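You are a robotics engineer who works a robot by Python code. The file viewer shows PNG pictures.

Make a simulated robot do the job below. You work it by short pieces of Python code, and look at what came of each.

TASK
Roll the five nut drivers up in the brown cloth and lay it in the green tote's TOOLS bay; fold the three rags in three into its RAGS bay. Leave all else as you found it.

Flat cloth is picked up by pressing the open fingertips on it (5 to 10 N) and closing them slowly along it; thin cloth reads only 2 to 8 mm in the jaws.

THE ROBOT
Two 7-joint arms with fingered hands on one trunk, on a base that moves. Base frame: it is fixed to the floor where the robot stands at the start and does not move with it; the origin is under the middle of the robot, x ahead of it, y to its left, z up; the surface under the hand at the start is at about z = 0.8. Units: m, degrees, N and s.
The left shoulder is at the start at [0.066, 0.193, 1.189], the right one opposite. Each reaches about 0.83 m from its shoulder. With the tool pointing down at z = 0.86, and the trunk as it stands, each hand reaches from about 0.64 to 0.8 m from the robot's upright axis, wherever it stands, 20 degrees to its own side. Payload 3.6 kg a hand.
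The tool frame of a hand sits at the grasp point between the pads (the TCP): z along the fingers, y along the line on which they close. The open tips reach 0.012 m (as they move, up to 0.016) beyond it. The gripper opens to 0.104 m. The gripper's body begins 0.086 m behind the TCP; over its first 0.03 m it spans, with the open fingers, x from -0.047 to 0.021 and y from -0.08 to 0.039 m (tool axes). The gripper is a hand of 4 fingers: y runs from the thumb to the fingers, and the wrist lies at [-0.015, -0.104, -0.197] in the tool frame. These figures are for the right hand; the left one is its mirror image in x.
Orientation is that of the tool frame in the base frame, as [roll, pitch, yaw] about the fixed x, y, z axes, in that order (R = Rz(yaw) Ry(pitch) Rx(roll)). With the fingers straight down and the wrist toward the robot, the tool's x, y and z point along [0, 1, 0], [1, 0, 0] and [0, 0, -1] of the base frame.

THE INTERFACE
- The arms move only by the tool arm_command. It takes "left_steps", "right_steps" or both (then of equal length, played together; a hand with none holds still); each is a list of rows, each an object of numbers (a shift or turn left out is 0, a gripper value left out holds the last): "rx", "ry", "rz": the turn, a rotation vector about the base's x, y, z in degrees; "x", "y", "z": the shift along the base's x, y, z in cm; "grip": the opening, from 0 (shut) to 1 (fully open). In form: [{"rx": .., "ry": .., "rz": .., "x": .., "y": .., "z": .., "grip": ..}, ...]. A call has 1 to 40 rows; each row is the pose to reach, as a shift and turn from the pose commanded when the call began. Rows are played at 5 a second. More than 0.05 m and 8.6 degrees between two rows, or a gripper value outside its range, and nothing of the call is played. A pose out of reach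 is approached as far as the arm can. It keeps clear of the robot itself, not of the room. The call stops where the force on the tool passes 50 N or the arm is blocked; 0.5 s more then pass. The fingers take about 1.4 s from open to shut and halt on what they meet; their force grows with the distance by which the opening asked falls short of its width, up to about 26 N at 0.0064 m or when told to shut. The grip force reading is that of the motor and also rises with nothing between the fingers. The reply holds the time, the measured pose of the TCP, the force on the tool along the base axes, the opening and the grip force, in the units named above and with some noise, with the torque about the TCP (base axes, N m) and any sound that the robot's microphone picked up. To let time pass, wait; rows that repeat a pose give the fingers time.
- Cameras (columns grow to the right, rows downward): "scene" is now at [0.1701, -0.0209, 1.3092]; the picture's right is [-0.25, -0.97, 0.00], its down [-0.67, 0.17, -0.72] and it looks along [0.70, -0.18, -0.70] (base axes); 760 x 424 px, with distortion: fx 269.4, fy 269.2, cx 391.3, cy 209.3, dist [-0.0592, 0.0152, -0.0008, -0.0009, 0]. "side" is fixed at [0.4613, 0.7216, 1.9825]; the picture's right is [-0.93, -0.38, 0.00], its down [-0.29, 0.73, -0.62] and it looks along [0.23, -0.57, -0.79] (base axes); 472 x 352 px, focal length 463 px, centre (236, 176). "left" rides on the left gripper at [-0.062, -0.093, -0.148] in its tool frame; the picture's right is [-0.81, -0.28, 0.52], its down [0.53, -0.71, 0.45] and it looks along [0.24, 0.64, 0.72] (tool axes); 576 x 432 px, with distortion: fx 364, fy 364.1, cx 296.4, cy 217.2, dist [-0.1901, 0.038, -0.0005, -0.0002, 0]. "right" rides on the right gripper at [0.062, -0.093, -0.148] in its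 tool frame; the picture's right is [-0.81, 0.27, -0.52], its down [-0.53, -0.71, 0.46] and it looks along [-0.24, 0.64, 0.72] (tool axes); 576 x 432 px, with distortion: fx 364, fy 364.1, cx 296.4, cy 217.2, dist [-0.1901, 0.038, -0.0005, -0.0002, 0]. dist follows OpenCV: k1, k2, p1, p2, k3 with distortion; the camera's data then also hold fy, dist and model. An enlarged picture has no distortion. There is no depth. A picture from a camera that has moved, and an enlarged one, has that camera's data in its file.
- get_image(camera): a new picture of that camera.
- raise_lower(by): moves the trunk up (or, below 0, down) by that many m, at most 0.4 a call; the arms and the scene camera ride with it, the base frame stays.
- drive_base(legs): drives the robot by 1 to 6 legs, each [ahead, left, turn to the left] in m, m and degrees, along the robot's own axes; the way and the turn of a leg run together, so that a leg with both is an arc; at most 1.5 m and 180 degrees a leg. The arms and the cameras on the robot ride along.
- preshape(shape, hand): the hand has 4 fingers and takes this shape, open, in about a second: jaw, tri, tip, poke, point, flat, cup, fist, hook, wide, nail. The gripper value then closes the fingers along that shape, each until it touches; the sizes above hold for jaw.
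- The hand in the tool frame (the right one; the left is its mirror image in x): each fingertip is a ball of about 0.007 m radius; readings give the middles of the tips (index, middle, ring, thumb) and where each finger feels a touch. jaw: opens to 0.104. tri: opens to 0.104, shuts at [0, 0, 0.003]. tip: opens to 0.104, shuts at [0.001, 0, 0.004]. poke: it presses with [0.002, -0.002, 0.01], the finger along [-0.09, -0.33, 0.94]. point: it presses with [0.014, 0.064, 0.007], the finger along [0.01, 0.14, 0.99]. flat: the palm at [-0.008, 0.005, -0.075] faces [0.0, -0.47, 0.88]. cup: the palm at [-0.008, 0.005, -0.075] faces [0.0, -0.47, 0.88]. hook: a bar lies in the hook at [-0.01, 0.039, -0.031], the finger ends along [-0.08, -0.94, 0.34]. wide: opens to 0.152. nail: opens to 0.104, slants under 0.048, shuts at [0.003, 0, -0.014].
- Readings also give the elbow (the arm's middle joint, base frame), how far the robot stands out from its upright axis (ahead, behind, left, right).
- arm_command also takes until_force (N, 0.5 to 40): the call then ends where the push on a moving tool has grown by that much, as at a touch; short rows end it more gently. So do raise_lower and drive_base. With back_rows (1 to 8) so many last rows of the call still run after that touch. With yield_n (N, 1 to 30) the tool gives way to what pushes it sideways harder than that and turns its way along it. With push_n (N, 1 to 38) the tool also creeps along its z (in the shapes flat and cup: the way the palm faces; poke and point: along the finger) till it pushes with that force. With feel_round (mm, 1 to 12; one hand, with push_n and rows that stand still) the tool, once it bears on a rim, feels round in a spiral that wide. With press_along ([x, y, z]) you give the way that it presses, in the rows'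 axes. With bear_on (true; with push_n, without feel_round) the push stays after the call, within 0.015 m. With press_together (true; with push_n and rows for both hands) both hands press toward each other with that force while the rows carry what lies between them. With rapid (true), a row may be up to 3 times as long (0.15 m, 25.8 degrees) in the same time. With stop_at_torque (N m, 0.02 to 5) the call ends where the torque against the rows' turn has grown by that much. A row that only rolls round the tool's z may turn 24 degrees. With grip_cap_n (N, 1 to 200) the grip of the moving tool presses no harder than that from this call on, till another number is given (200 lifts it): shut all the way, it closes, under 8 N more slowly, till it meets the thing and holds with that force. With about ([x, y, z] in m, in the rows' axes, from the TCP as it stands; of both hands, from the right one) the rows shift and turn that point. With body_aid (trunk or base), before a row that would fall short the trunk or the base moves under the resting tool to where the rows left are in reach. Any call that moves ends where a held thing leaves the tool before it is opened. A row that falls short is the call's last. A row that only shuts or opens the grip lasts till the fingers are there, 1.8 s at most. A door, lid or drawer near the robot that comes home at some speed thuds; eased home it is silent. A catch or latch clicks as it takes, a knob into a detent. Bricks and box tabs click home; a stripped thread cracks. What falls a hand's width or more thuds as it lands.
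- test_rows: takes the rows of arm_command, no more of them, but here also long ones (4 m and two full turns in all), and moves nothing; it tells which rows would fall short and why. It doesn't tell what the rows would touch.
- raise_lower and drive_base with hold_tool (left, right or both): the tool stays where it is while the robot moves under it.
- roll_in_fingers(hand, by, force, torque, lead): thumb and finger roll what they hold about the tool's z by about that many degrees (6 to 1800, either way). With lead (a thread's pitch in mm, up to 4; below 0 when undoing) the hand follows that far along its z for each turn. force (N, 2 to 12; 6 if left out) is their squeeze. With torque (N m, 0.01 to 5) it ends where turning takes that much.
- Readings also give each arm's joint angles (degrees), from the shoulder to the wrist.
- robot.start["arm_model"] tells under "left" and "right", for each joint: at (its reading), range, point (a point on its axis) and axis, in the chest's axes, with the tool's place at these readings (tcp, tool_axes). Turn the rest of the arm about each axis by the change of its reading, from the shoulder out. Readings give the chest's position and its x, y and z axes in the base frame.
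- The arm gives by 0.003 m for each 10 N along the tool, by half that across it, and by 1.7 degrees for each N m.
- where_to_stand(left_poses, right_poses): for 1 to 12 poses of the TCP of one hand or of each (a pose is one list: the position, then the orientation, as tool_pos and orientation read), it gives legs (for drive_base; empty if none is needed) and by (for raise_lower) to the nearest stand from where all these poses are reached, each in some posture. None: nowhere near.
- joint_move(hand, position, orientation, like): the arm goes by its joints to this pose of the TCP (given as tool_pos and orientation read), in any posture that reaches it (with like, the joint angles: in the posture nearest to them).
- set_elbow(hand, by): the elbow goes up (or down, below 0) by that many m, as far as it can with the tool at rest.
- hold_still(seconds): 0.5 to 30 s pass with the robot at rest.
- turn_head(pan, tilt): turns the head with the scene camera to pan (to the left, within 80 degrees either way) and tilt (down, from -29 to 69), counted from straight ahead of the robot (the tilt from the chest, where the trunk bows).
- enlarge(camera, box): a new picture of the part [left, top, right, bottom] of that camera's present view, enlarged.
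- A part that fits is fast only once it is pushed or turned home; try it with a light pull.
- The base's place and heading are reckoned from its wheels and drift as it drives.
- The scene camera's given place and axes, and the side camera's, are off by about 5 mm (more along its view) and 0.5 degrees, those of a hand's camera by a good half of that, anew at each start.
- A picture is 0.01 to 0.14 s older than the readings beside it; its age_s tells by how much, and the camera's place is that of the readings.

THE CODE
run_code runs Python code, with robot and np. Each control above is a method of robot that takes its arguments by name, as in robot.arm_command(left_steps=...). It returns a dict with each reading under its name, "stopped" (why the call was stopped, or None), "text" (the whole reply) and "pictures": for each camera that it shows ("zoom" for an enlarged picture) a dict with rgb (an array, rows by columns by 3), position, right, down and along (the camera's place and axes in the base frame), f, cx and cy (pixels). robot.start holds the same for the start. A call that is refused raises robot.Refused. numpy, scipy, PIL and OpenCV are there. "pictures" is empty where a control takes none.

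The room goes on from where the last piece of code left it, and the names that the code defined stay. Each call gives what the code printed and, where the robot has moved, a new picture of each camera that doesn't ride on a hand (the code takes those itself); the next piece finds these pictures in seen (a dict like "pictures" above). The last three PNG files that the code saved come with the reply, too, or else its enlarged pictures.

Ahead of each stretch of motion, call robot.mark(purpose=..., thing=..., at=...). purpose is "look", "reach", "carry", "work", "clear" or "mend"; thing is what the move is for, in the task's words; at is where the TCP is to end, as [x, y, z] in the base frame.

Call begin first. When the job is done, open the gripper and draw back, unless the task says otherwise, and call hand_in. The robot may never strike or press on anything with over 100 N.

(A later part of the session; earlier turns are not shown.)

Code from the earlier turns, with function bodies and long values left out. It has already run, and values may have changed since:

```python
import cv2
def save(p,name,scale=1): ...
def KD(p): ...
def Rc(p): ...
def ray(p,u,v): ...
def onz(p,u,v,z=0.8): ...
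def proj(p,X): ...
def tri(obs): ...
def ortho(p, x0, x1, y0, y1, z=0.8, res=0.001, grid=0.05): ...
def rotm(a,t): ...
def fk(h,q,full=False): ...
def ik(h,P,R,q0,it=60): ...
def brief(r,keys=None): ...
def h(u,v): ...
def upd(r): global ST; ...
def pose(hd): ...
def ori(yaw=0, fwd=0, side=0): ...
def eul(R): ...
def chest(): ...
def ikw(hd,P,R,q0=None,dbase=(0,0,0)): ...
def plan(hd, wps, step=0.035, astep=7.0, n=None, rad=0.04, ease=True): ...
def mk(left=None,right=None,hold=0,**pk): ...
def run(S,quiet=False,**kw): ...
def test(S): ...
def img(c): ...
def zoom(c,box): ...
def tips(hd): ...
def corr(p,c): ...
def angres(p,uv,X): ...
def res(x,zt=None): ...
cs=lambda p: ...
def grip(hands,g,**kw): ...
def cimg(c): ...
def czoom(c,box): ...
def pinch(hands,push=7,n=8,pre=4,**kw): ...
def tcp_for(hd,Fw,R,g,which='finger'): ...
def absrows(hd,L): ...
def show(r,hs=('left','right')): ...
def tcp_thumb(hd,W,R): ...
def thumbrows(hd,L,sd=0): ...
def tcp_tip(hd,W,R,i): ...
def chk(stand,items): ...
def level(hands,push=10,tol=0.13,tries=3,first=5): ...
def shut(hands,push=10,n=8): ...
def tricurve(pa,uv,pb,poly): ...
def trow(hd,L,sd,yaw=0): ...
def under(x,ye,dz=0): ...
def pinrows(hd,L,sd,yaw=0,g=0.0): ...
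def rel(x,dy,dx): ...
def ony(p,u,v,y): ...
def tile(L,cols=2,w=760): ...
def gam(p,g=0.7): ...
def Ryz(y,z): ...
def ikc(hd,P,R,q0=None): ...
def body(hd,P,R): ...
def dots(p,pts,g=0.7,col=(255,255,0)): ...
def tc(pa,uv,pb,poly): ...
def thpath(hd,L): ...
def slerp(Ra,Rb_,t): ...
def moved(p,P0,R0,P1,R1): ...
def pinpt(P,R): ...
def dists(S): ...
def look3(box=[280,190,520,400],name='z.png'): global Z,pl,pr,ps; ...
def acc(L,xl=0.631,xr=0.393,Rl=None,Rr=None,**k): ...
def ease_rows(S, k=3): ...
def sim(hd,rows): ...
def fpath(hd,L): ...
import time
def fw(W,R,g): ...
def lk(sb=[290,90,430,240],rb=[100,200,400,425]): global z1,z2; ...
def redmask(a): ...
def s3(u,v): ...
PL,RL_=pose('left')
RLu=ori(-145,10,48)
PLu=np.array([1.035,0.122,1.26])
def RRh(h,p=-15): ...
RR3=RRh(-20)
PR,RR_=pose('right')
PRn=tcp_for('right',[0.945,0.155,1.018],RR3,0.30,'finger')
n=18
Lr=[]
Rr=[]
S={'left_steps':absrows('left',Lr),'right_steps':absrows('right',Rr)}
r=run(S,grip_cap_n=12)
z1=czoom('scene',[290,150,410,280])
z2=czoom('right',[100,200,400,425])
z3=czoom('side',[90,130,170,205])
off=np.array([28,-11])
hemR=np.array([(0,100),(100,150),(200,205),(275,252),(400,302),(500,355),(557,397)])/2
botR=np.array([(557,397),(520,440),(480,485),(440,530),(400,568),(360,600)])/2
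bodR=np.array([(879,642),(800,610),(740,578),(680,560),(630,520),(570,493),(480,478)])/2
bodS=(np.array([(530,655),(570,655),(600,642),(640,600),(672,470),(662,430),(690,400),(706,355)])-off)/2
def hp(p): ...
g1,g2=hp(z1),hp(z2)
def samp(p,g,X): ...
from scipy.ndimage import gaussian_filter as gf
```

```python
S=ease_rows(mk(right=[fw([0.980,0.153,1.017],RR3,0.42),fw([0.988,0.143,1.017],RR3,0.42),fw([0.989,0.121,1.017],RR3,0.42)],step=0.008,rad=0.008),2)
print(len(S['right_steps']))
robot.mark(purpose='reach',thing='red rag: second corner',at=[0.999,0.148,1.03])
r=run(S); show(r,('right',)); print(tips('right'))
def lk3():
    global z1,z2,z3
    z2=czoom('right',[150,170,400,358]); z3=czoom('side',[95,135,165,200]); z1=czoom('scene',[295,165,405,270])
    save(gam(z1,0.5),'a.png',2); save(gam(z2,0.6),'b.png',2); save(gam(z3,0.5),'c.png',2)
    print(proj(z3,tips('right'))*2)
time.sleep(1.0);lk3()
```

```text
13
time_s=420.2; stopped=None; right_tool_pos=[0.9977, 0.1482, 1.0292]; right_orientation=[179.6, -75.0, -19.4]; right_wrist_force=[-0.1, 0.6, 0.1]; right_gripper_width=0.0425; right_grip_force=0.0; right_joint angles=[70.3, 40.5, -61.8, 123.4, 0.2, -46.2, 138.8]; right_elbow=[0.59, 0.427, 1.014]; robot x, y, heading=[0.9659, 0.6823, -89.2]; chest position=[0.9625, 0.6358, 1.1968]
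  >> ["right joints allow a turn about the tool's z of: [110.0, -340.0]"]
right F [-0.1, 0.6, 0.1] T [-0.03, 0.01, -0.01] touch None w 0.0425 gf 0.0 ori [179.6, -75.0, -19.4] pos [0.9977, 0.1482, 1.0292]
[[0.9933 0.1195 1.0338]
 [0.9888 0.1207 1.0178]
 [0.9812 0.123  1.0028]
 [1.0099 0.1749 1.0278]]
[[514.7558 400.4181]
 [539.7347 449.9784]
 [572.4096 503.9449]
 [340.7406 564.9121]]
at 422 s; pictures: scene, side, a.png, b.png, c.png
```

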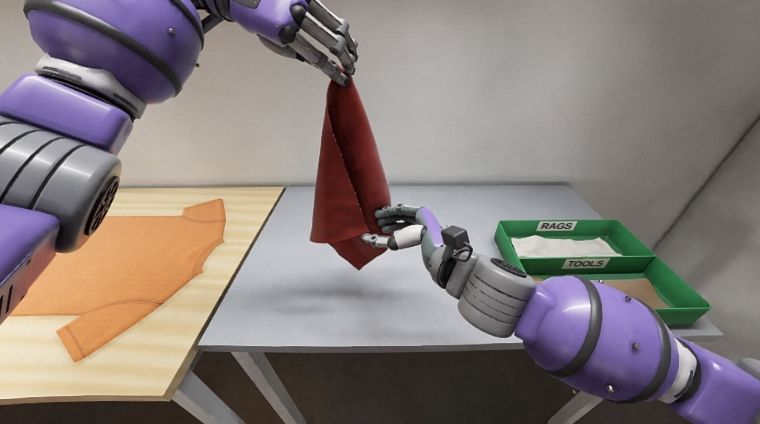

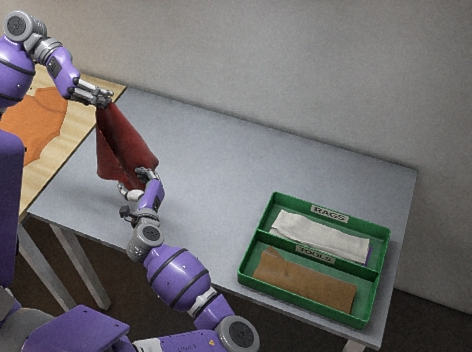

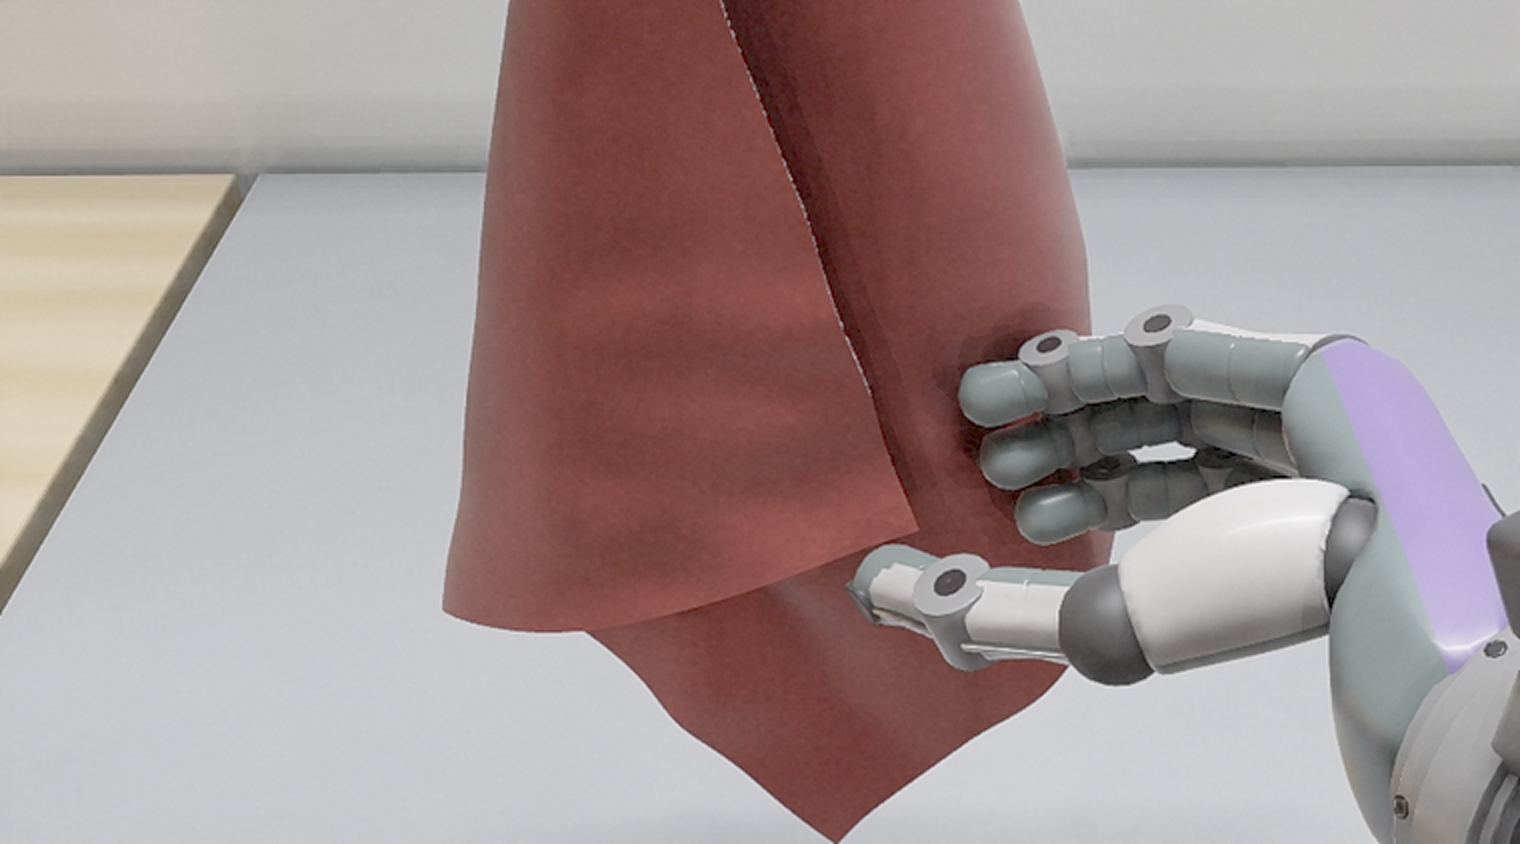

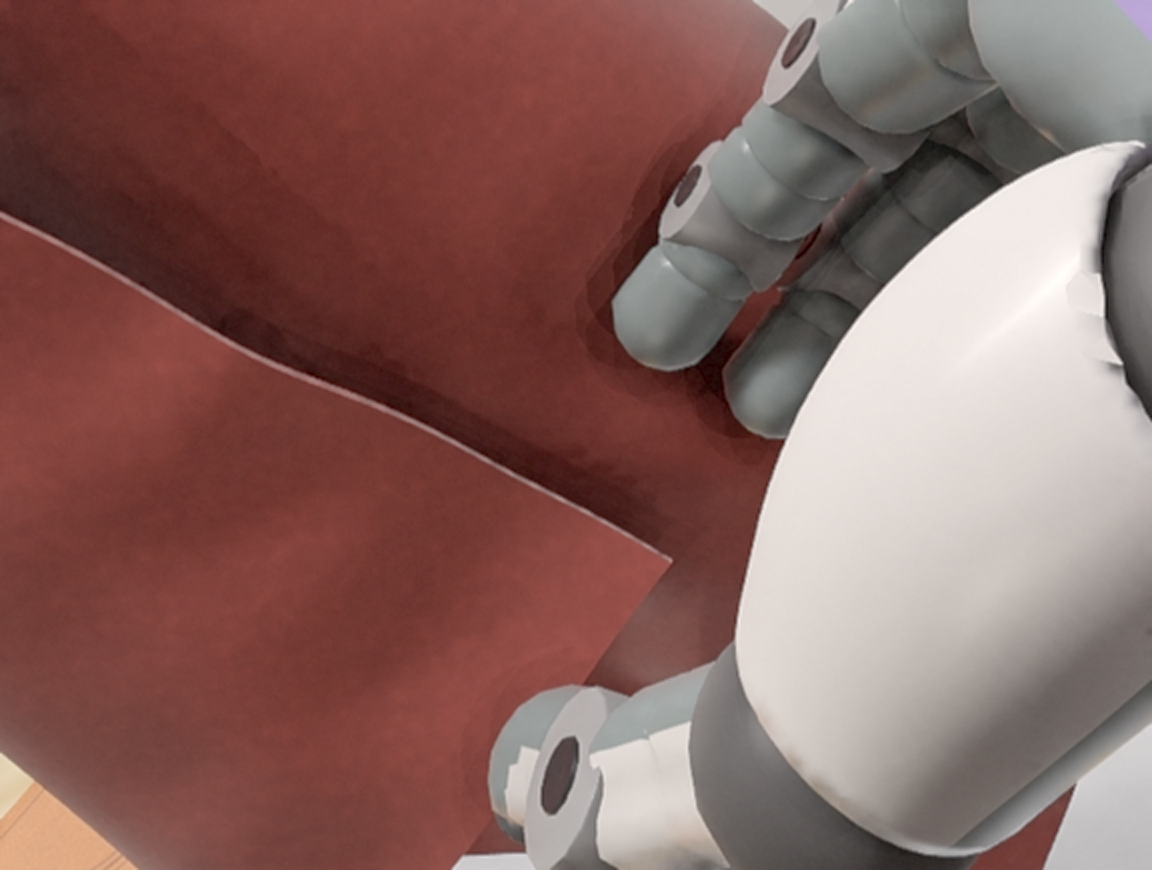

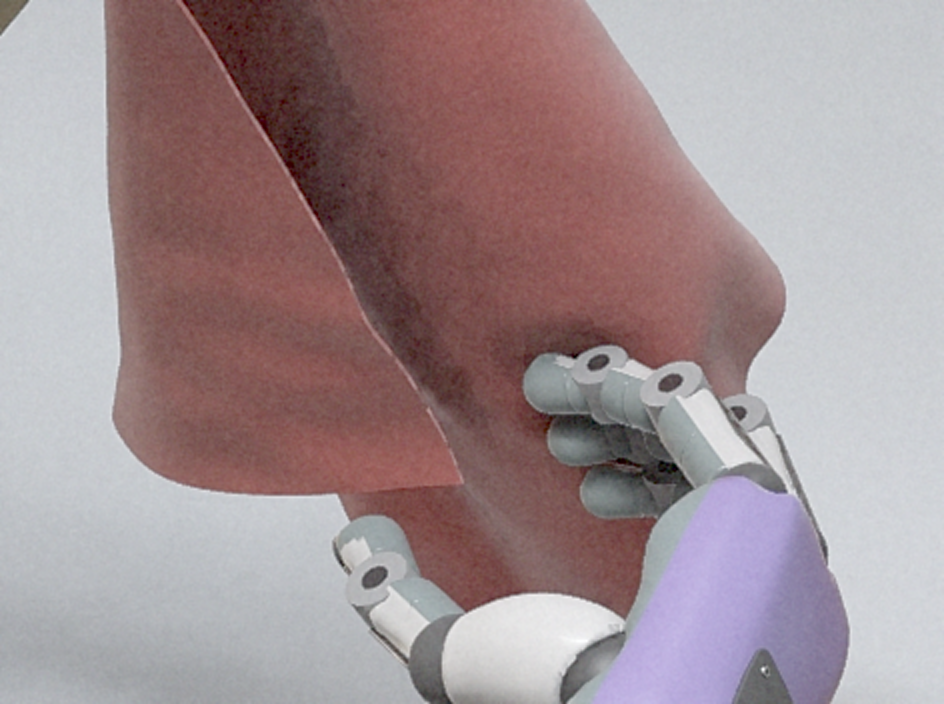

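```python
off=np.array([38,-14])
print('B',tri([(z1,919/2,529/2),(z2,673/2,561/2)]),tri([(z2,673/2,561/2),s3(463,484)]),tri([(z1,919/2,529/2),s3(463,484)]))
hemR=np.array([(0,215),(120,275),(240,347),(400,415),(550,495),(673,561)])/2
for uv in [(845,335),(870,395),(895,470)]: print('hem',tc(z1,np.array(uv)/2,z2,hemR))
botS=(np.array([(463,484),(400,488),(340,493),(260,494),(190,486),(140,465)])-off)/2
for uv in [(870,547),(800,573),(720,602),(620,627)]: print('bot',tc(z1,np.array(uv)/2,z3,botS))
print(proj(z1,tips('right'))*2,proj(z2,tips('right'))*2)
```

```text
B (array([1.0082, 0.1396, 1.0133]), [0.0002, 0.0002]) (array([1.0072, 0.1426, 1.0159]), [0.001, 0.001]) (array([1.0079, 0.1432, 1.0162]), [0.0001, 0.0001])
hem (array([1.0208, 0.1407, 1.0665]), 0.0)
hem (array([1.0167, 0.1393, 1.0501]), 0.0001)
hem (array([1.0128, 0.138 , 1.0285]), 0.0)
bot (array([1.0187, 0.1449, 1.0122]), 0.0)
bot (array([1.0338, 0.1496, 1.0087]), 0.0)
bot (array([1.0515, 0.1527, 1.0028]), 0.0)
bot (array([1.0732, 0.1569, 0.9992]), 0.0001)
[[ 988.1283  399.7366]
 [1009.7301  458.7776]
 [1043.9677  516.3681]
 [ 893.8817  586.7798]] [[661.6511 304.3657]
 [768.101  367.6018]
 [886.4989 419.3033]
 [564.6737 750.8245]]
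at 422 s; pictures: none, as the robot has not moved
```

```python
S=ease_rows(mk(right=[fw([1.005,0.126,1.0165],RR3,0.40),fw([1.022,0.132,1.016],RR3,0.36)],step=0.007,rad=0.006),2)
print(len(S['right_steps']))
robot.mark(purpose='reach',thing='red rag: second corner',at=[1.03,0.155,1.027])
r=run(S); show(r,('right',)); print(tips('right'))
time.sleep(0.5);lk3()
```

```text
8
time_s=423.6; stopped=None; right_tool_pos=[1.0294, 0.1566, 1.0269]; right_orientation=[-180.0, -74.9, -19.8]; right_wrist_force=[-0.4, 0.5, 0.2]; right_gripper_width=0.0372; right_grip_force=0.1; right_joint angles=[70.6, 34.9, -63.9, 122.9, -3.0, -50.8, 139.0]; right_elbow=[0.616, 0.416, 1.002]; robot x, y, heading=[0.9659, 0.6823, -89.2]; chest position=[0.9625, 0.6357, 1.1964]
  >> ["right joints allow a turn about the tool's z of: [110.0, -330.0]"]
right F [-0.4, 0.5, 0.2] T [-0.02, 0.01, 0.03] touch None w 0.0372 gf 0.1 ori [-180.0, -74.9, -19.8] pos [1.0294, 0.1566, 1.0269]
[[1.0257 0.1306 1.0311]
 [1.0221 0.1312 1.0149]
 [1.0143 0.1339 1.0012]
 [1.0417 0.1812 1.0262]]
[[376.8001 401.4849]
 [401.1404 448.4435]
 [433.7347 500.15  ]
 [212.576  548.1421]]
at 425 s; pictures: scene, side, a.png, b.png, c.png
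```

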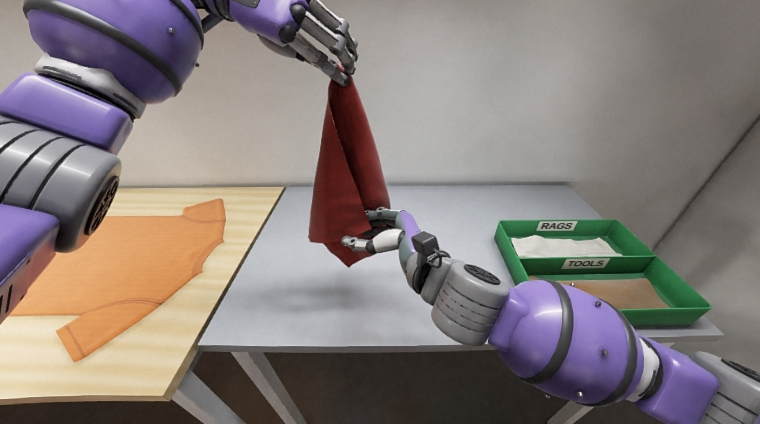

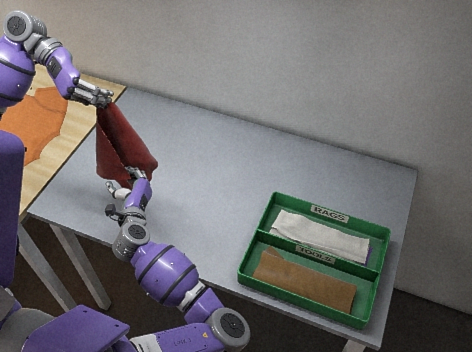

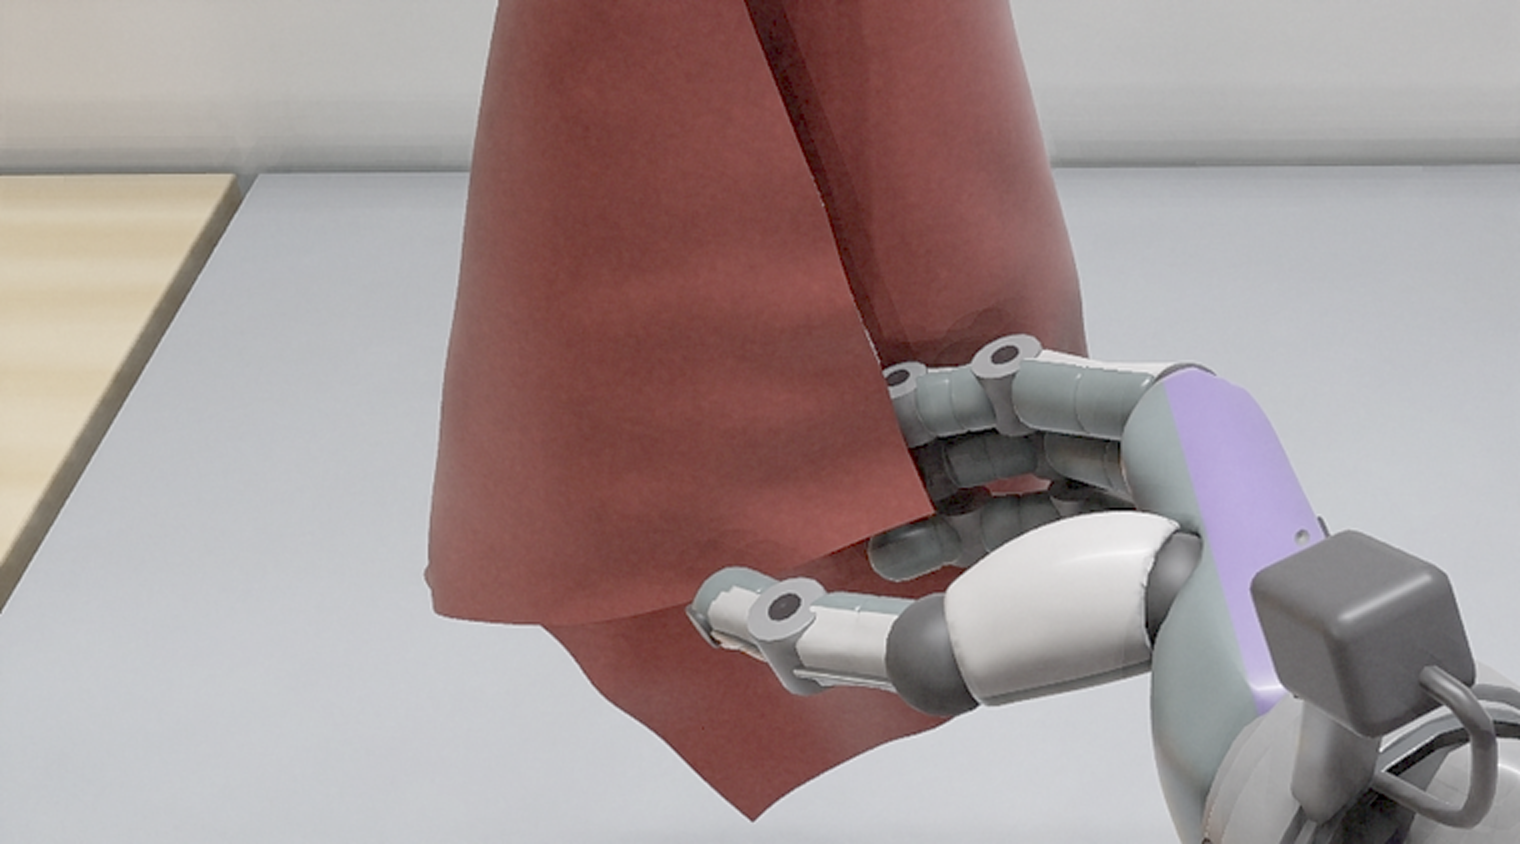

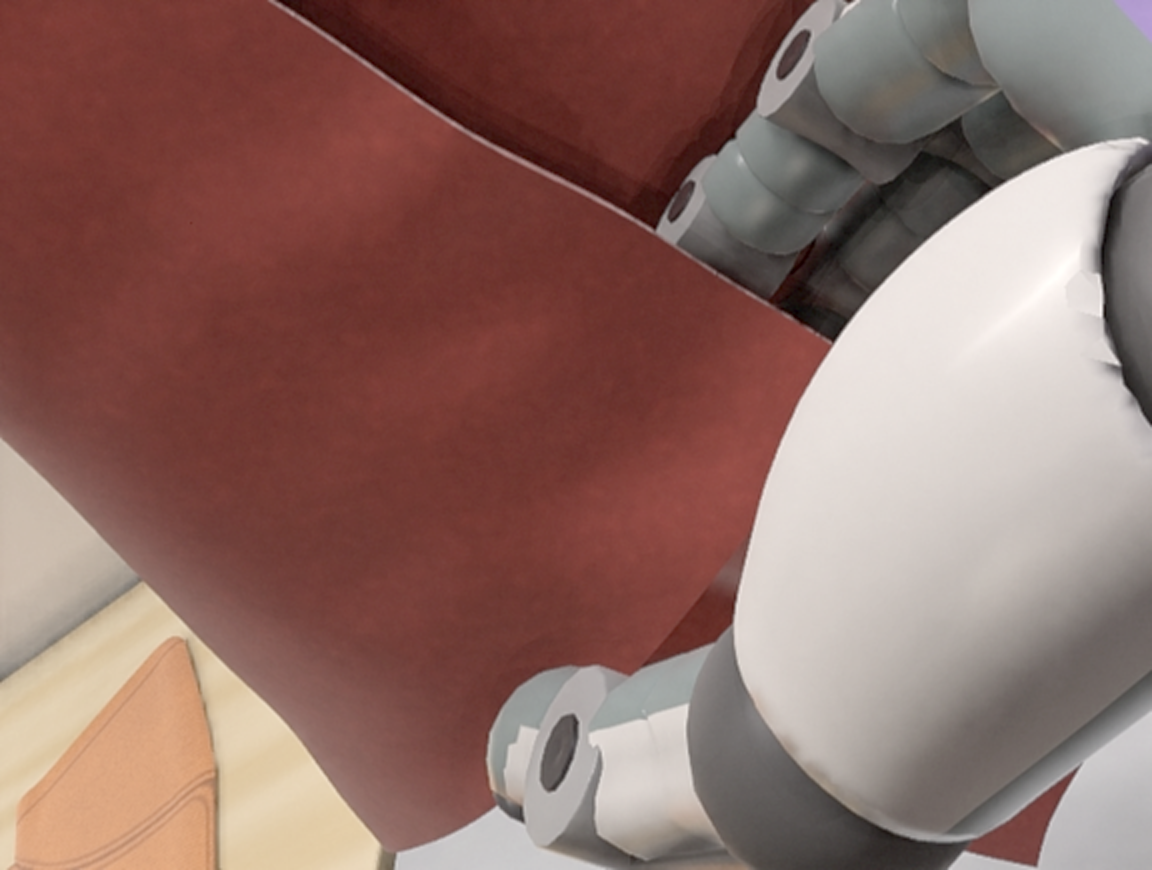

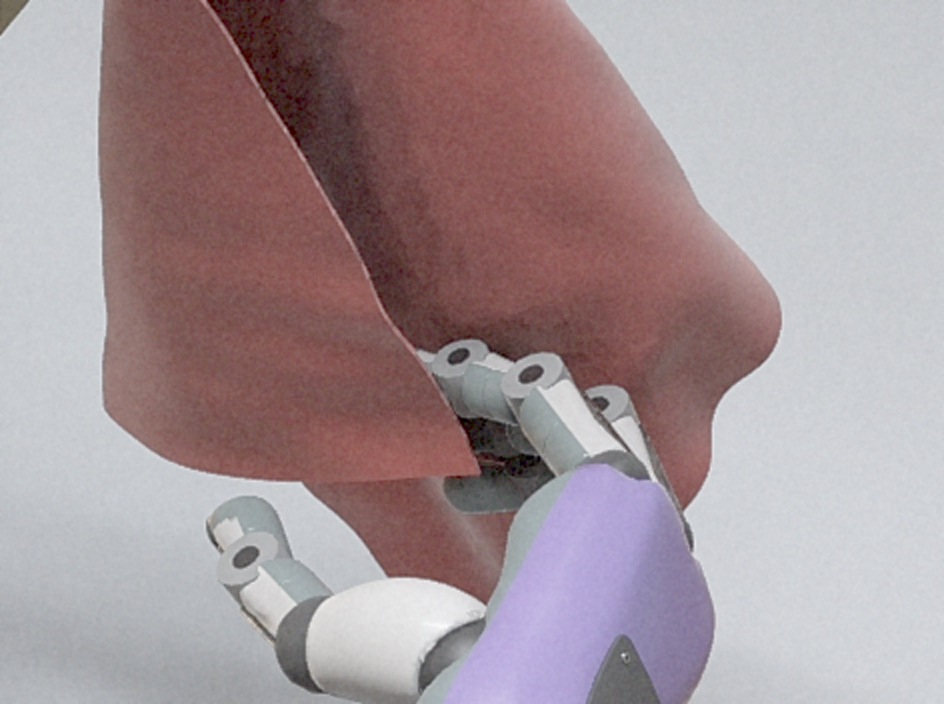

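```python
L=[([1.0215,0.1325,1.0165],RR3,0.26),([1.021,0.133,1.017],RR3,0.17),([1.021,0.1335,1.017],RR3,0.09),([1.021,0.134,1.017],RR3,0.04),([1.021,0.134,1.017],RR3,0.0),([1.021,0.134,1.017],RR3,0.0),([1.021,0.134,1.017],RR3,0.0)]
r=run({'right_steps':fpath('right',L)},grip_cap_n=12); show(r,('right',)); print(tips('right'))
lk3()
```

```text
time_s=426.4; stopped=None; right_tool_pos=[1.0224, 0.1411, 1.0288]; right_orientation=[-180.0, -74.9, -20.3]; right_wrist_force=[-0.2, 0.6, 0.1]; right_gripper_width=0.0; right_grip_force=12.0; right_joint angles=[71.6, 35.3, -63.0, 120.6, -1.2, -48.9, 138.4]; right_elbow=[0.614, 0.413, 1.006]; robot x, y, heading=[0.9659, 0.6823, -89.2]; chest position=[0.9625, 0.6357, 1.1964]
  >> ["right joints allow a turn about the tool's z of: [110.0, -340.0]"]
right F [-0.2, 0.6, 0.1] T [-0.04, 0.0, 0.02] touch None w 0.0 gf 12.0 ori [-180.0, -74.9, -20.3] pos [1.0224, 0.1411, 1.0288]
[[1.0266 0.134  1.0336]
 [1.0234 0.1387 1.0167]
 [1.0153 0.1436 1.0016]
 [1.0283 0.1467 1.0277]]
[[364.2288 403.951 ]
 [379.3252 464.9765]
 [409.5697 527.1529]
 [335.4361 455.0621]]
at 427 s; pictures: scene, side, a.png, b.png, c.png
```

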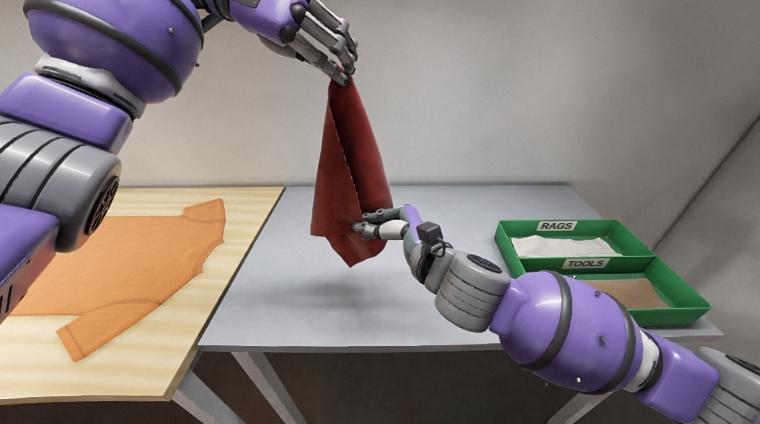

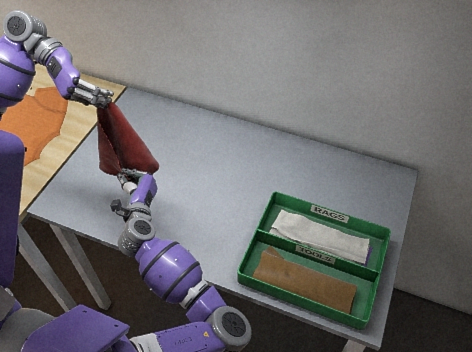

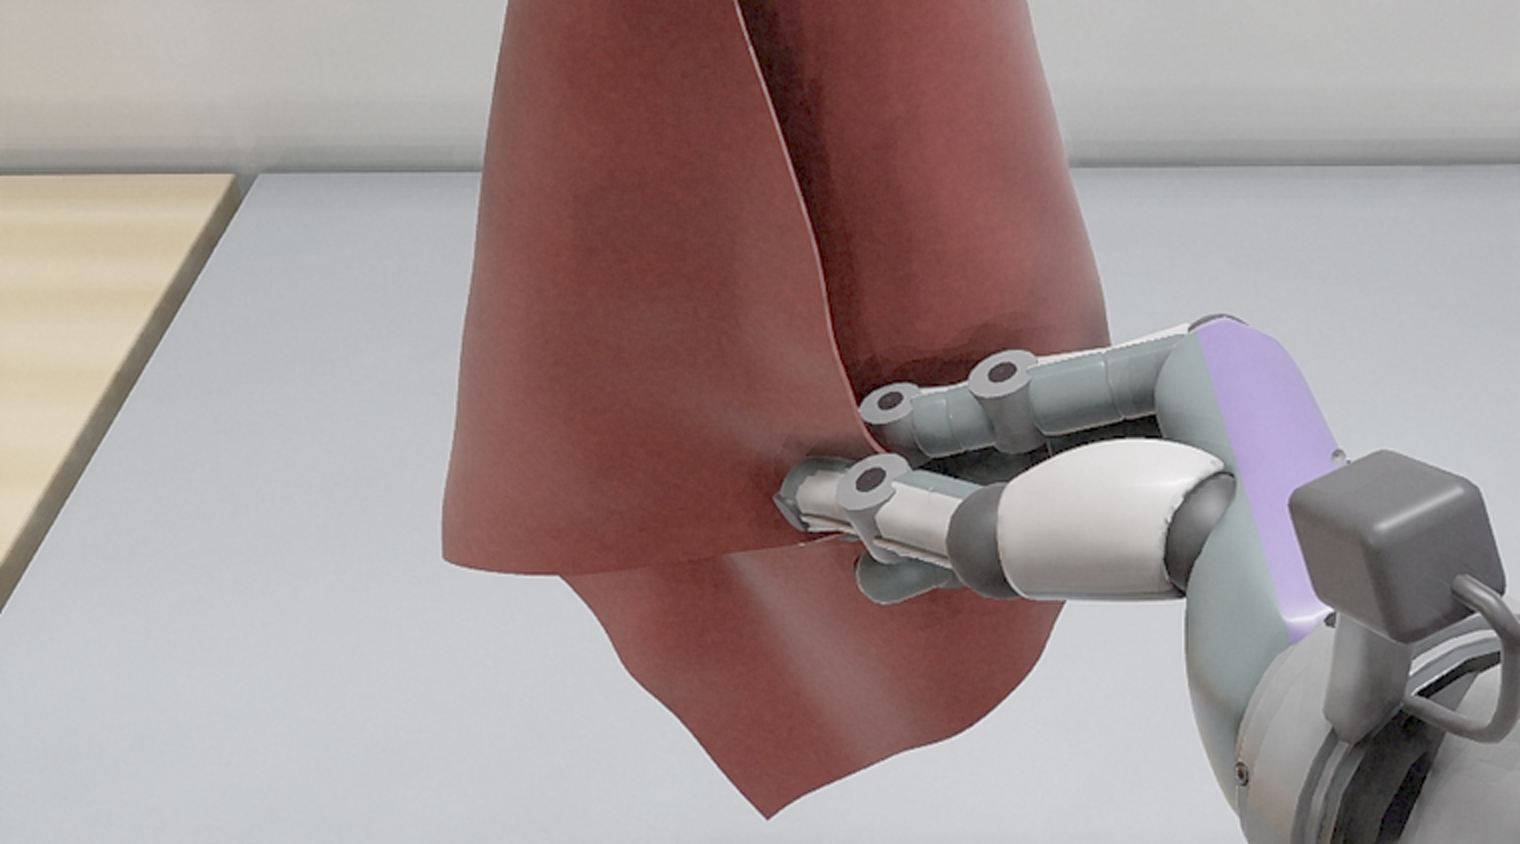

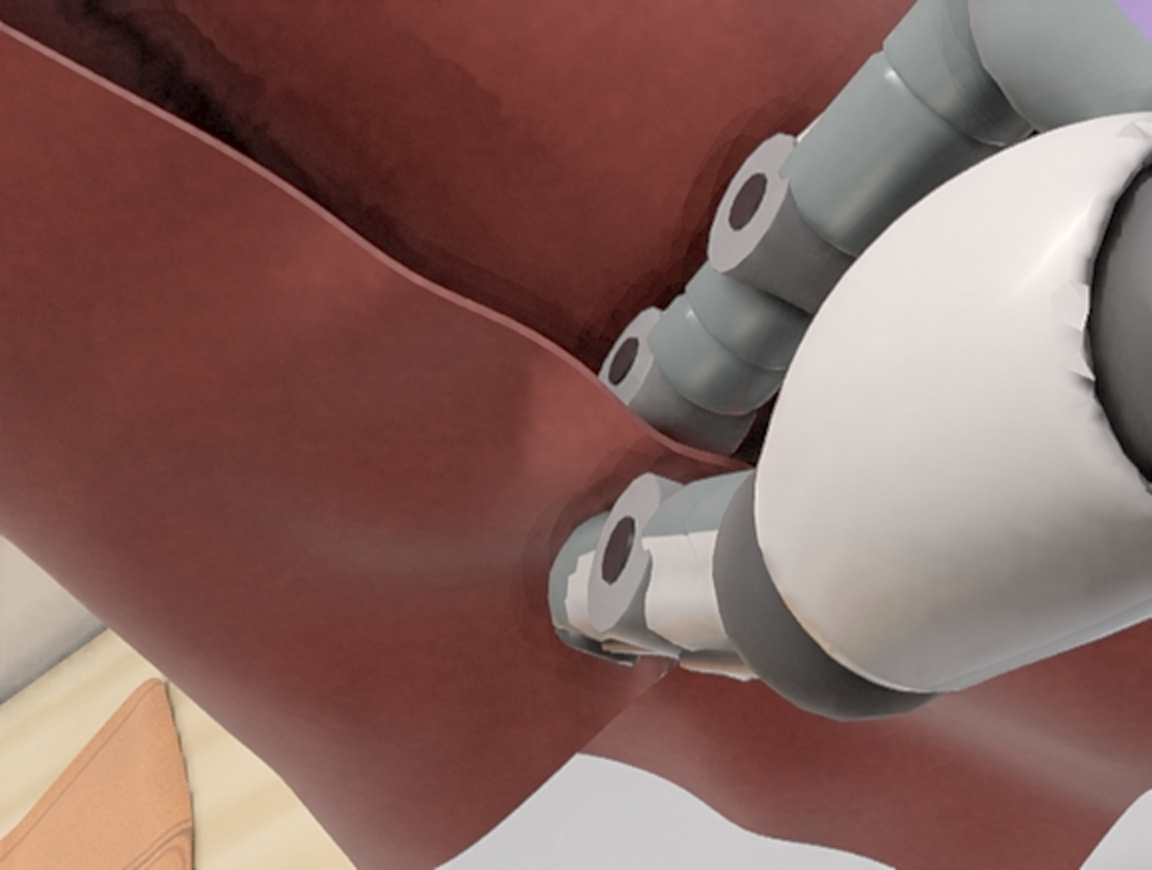

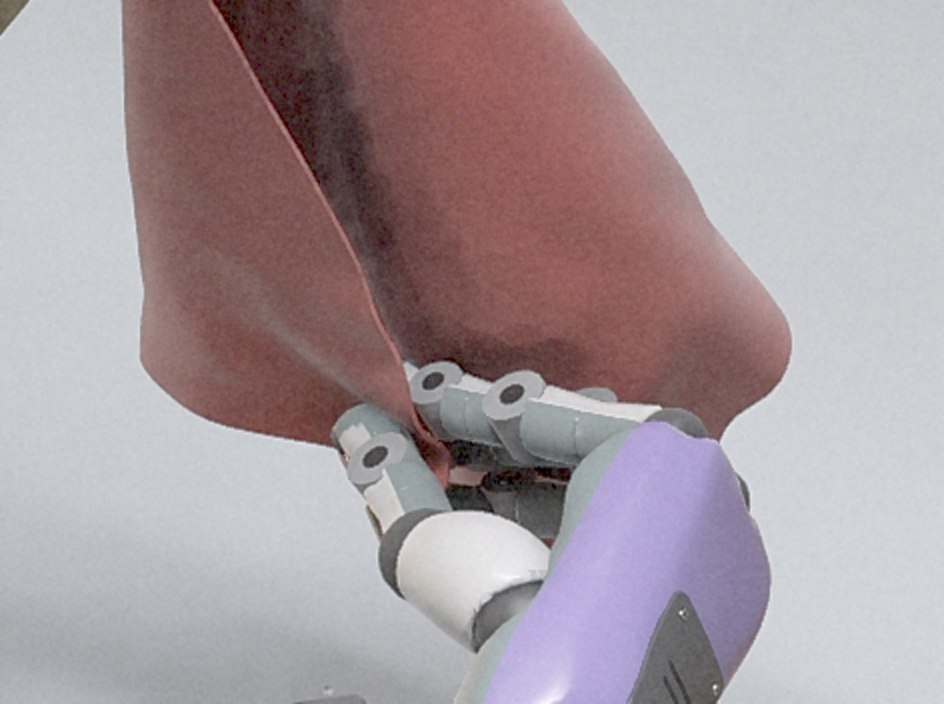

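```python
PR,RR_=pose('right')
RLe=ori(-4,12,-12);RRe=ori(0,12,3)
S=ease_rows(mk(left=[([1.05,0.13,1.245],ori(-97,15,29),0.0),([1.068,0.15,1.21],ori(-48,15,6),0.0),([1.080,0.174,1.16],RLe,0.0)],
  right=[([0.965,0.162,1.045],slerp(RR_,RRe,0.28),0.0),([0.897,0.172,1.087],slerp(RR_,RRe,0.62),0.0),([0.850,0.174,1.16],RRe,0.0)],step=0.02,astep=6.5,rad=0.03),4)
print(len(S['left_steps']),dists(S));test(S)
print(sim('left',S['left_steps'])[::3]);print(sim('right',S['right_steps'])[::3])
```

```text
28 [0.233 0.232 0.231 0.229 0.226 0.224 0.222 0.221 0.22  0.219 0.216 0.213 0.211 0.21  0.211 0.212 0.212 0.212 0.21  0.21  0.212 0.214 0.219 0.224 0.227 0.229
 0.23  0.23 ]
every row is in reach
left fingertips at the last pose, as now bent (base frame): [[1.074, 0.172, 1.157], [1.091, 0.171, 1.154], [1.107, 0.171, 1.154], [1.083, 0.179, 1.155]]
right fingertips at the last pose, as now bent (base frame): [[0.857, 0.17, 1.157], [0.84, 0.172, 1.156], [0.823, 0.173, 1.158], [0.851, 0.18, 1.155]]
[[ 117.   23.  -39.   53.  123. -104. -107.    0.]
 [ 115.   26.  -39.   60.  122.  -98.  -98.    0.]
 [ 113.   33.  -41.   75.  117.  -86.  -78.    0.]
 [ 114.   38.  -45.   86.  109.  -78.  -56.    0.]
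 [ 115.   43.  -49.   95.  101.  -72.  -32.    0.]
 [ 116.   46.  -53.  102.   92.  -71.   -8.    0.]
 [ 118.   48.  -56.  108.   83.  -73.   16.    0.]
 [ 117.   51.  -58.  116.   74.  -76.   41.    0.]
 [ 116.   52.  -60.  122.   66.  -82.   62.    0.]
 [ 116.   52.  -60.  123.   65.  -83.   66.    0.]]
[[ 72.  35. -63. 121.  -1. -49. 138.   0.]
 [ 74.  37. -64. 122.   2. -50. 136.   0.]
 [ 81.  43. -66. 127.  12. -55. 128.   0.]
 [ 89.  48. -68. 131.  23. -60. 119.   0.]
 [ 97.  51. -69. 132.  35. -66. 110.   0.]
 [104.  53. -69. 132.  44. -71. 100.   0.]
 [112.  52. -69. 130.  53. -79.  90.   0.]
 [120.  50. -70. 127.  59. -87.  81.   0.]
 [125.  48. -70. 124.  62. -92.  74.   0.]
 [125.  48. -70. 124.  62. -93.  73.   0.]]
at 427 s; pictures: scene, side
```

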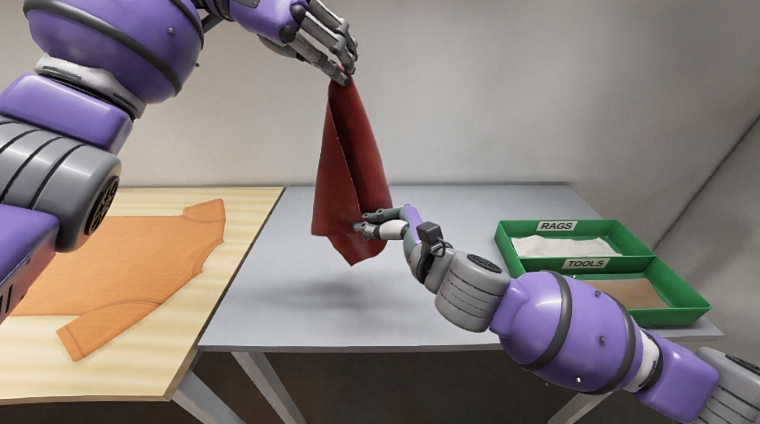

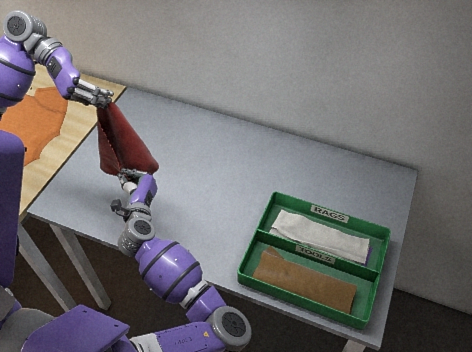

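```python
robot.mark(purpose='work',thing='red rag: spread it by its two corners',at=[1.08,0.174,1.16])
r=run(S,grip_cap_n=12); show(r)
time.sleep(1.0)
look3([240,90,520,320])
```

```text
time_s=433.2; stopped=None; left_tool_pos=[1.0805, 0.1737, 1.16]; left_orientation=[167.9, 11.7, -6.6]; left_wrist_force=[-0.6, -0.3, 0.0]; left_gripper_width=0.0; left_grip_force=12.2; left_joint angles=[117.2, 52.2, -62.1, 122.8, 66.3, -82.4, 66.3]; left_elbow=[1.389, 0.412, 1.203]; right_tool_pos=[0.8505, 0.174, 1.1604]; right_orientation=[168.0, -3.2, 0.6]; right_wrist_force=[0.0, 0.4, -0.4]; right_gripper_width=0.0; right_grip_force=11.8; right_joint angles=[125.3, 47.6, -70.3, 123.7, 62.5, -92.8, 72.8]; right_elbow=[0.561, 0.386, 1.232]; robot x, y, heading=[0.9659, 0.6823, -89.2]; chest position=[0.9625, 0.6356, 1.1959]
  >> ["left joints allow a turn about the tool's z of: [210.0, -150.0]", "right joints allow a turn about the tool's z of: [130.0, -220.0]"]
left F [-0.6, -0.3, 0.0] T [0.05, -0.06, 0.02] touch None w 0.0 gf 12.2 ori [167.9, 11.7, -6.6] pos [1.0805, 0.1737, 1.16]
right F [0.0, 0.4, -0.4] T [-0.09, -0.03, 0.01] touch None w 0.0 gf 11.8 ori [168.0, -3.2, 0.6] pos [0.8505, 0.174, 1.1604]
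tile cell 576 432 [(432, 576), (432, 576)]
at 434 s; pictures: scene, side, z.png, lr.png
```

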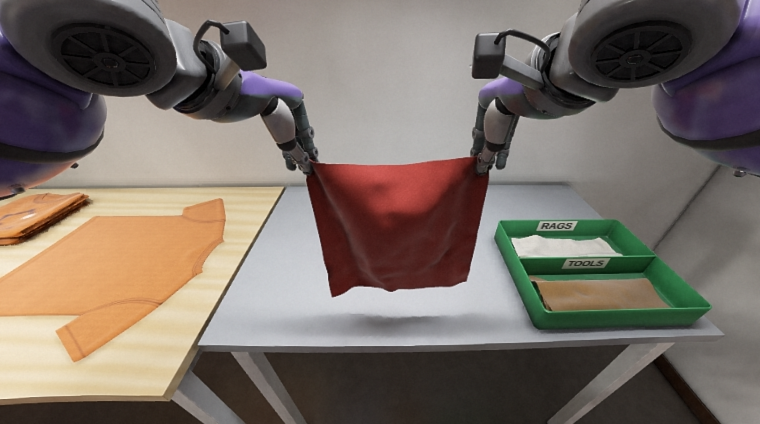

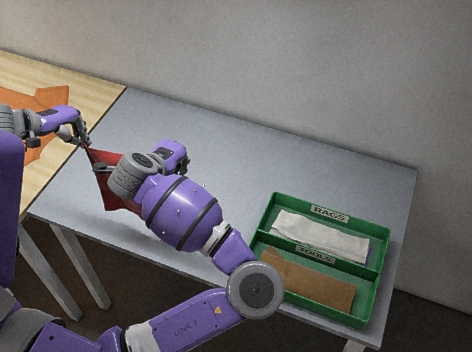

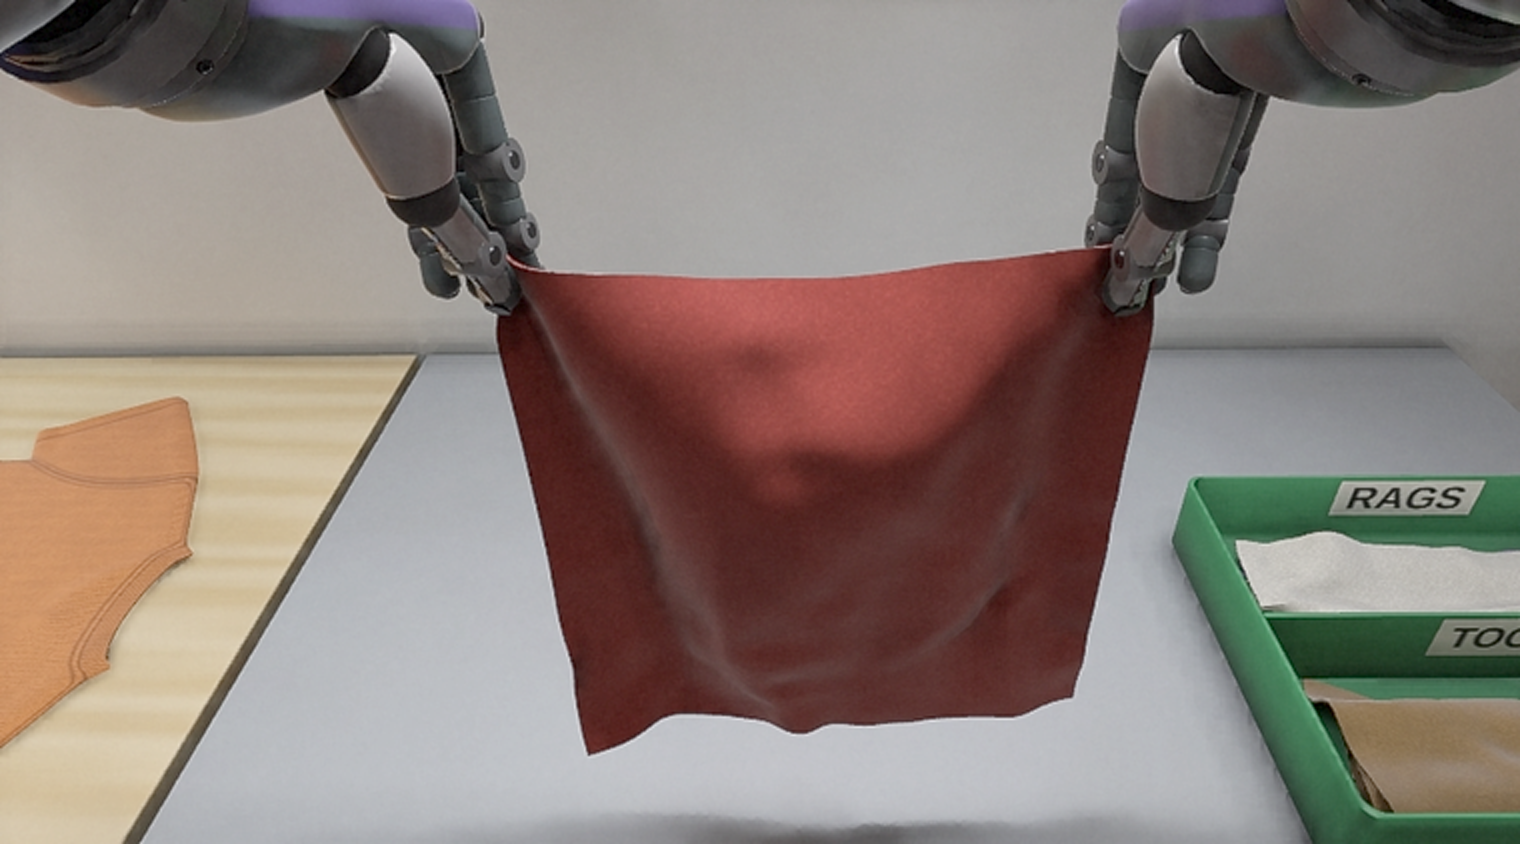

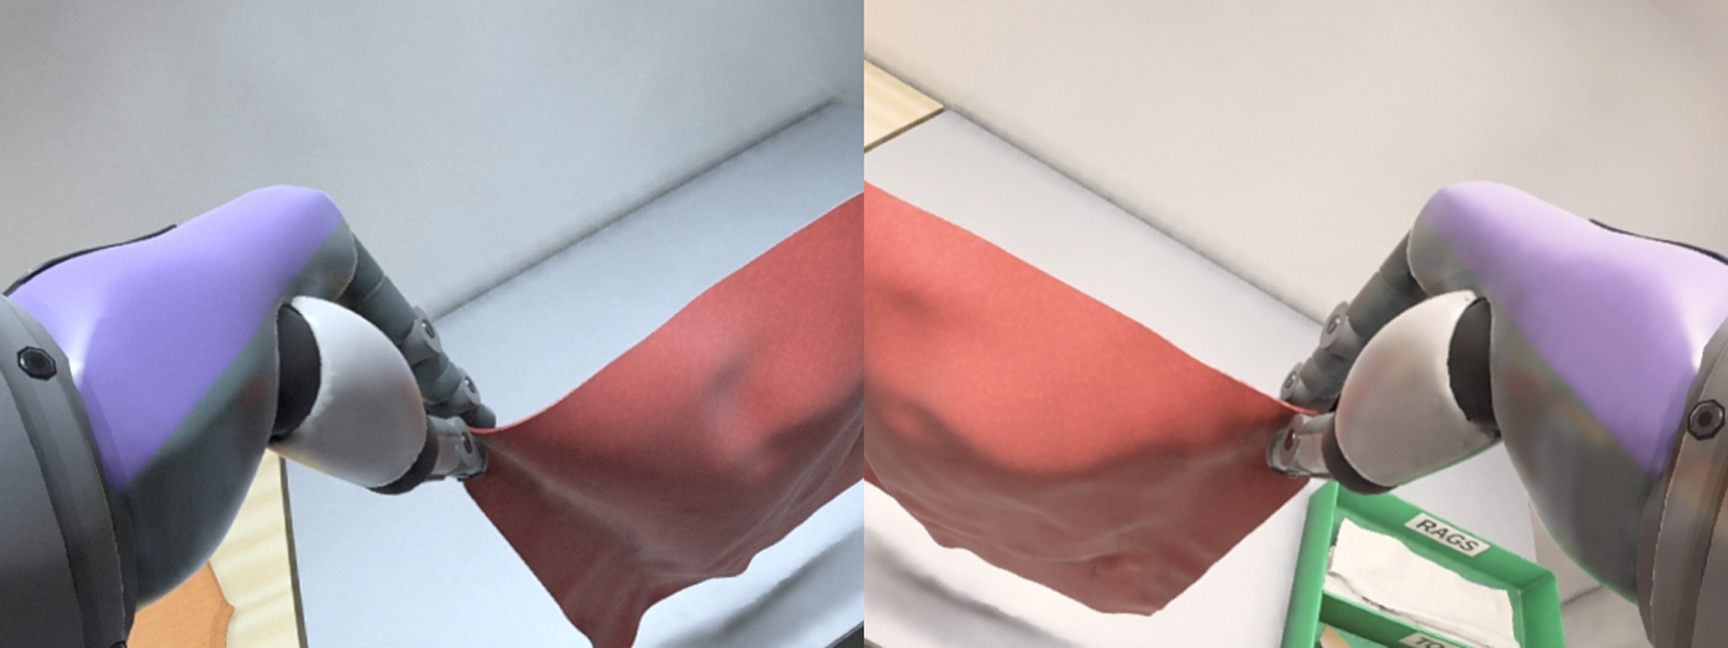

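```python
robot.mark(purpose='carry',thing='red rag to the RAGS bay',at=[0.625,-0.01,1.16])
r=upd(robot.drive_base(legs=[[0.178,-0.4576,-0.3]])); brief(r,('left','right')); show(r)
time.sleep(1.5)
look3([240,130,520,400])
z3=czoom('side',[220,150,420,345]); save(gam(z3,0.7),'c.png',2)
```

```text
time_s=438.6; stopped=None; left_tool_pos=[0.625, -0.0057, 1.1601]; left_orientation=[167.9, 11.7, -6.8]; left_wrist_force=[-0.2, -0.2, -0.6]; left_gripper_width=0.0; left_grip_force=11.7; left_joint angles=[117.2, 52.1, -62.1, 122.9, 66.3, -82.5, 66.3]; left_elbow=[0.933, 0.23, 1.203]; right_tool_pos=[0.395, -0.005, 1.1601]; right_orientation=[168.0, -3.2, 0.4]; right_wrist_force=[-0.1, 0.5, -0.4]; right_gripper_width=0.0; right_grip_force=12.2; right_joint angles=[125.3, 47.7, -70.3, 123.7, 62.5, -92.7, 72.8]; right_elbow=[0.106, 0.208, 1.231]; robot x, y, heading=[0.5041, 0.5037, -89.7]; chest position=[0.5089, 0.4563, 1.1959]
left F [-0.2, -0.2, -0.6] T [-0.02, -0.01, 0.0] touch None w 0.0 gf 11.7 ori [167.9, 11.7, -6.8] pos [0.625, -0.0057, 1.1601]
right F [-0.1, 0.5, -0.4] T [-0.1, -0.04, 0.03] touch None w 0.0 gf 12.2 ori [168.0, -3.2, 0.4] pos [0.395, -0.005, 1.1601]
tile cell 576 432 [(432, 576), (432, 576)]
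at 440 s; pictures: scene, side, z.png, lr.png, c.png
```

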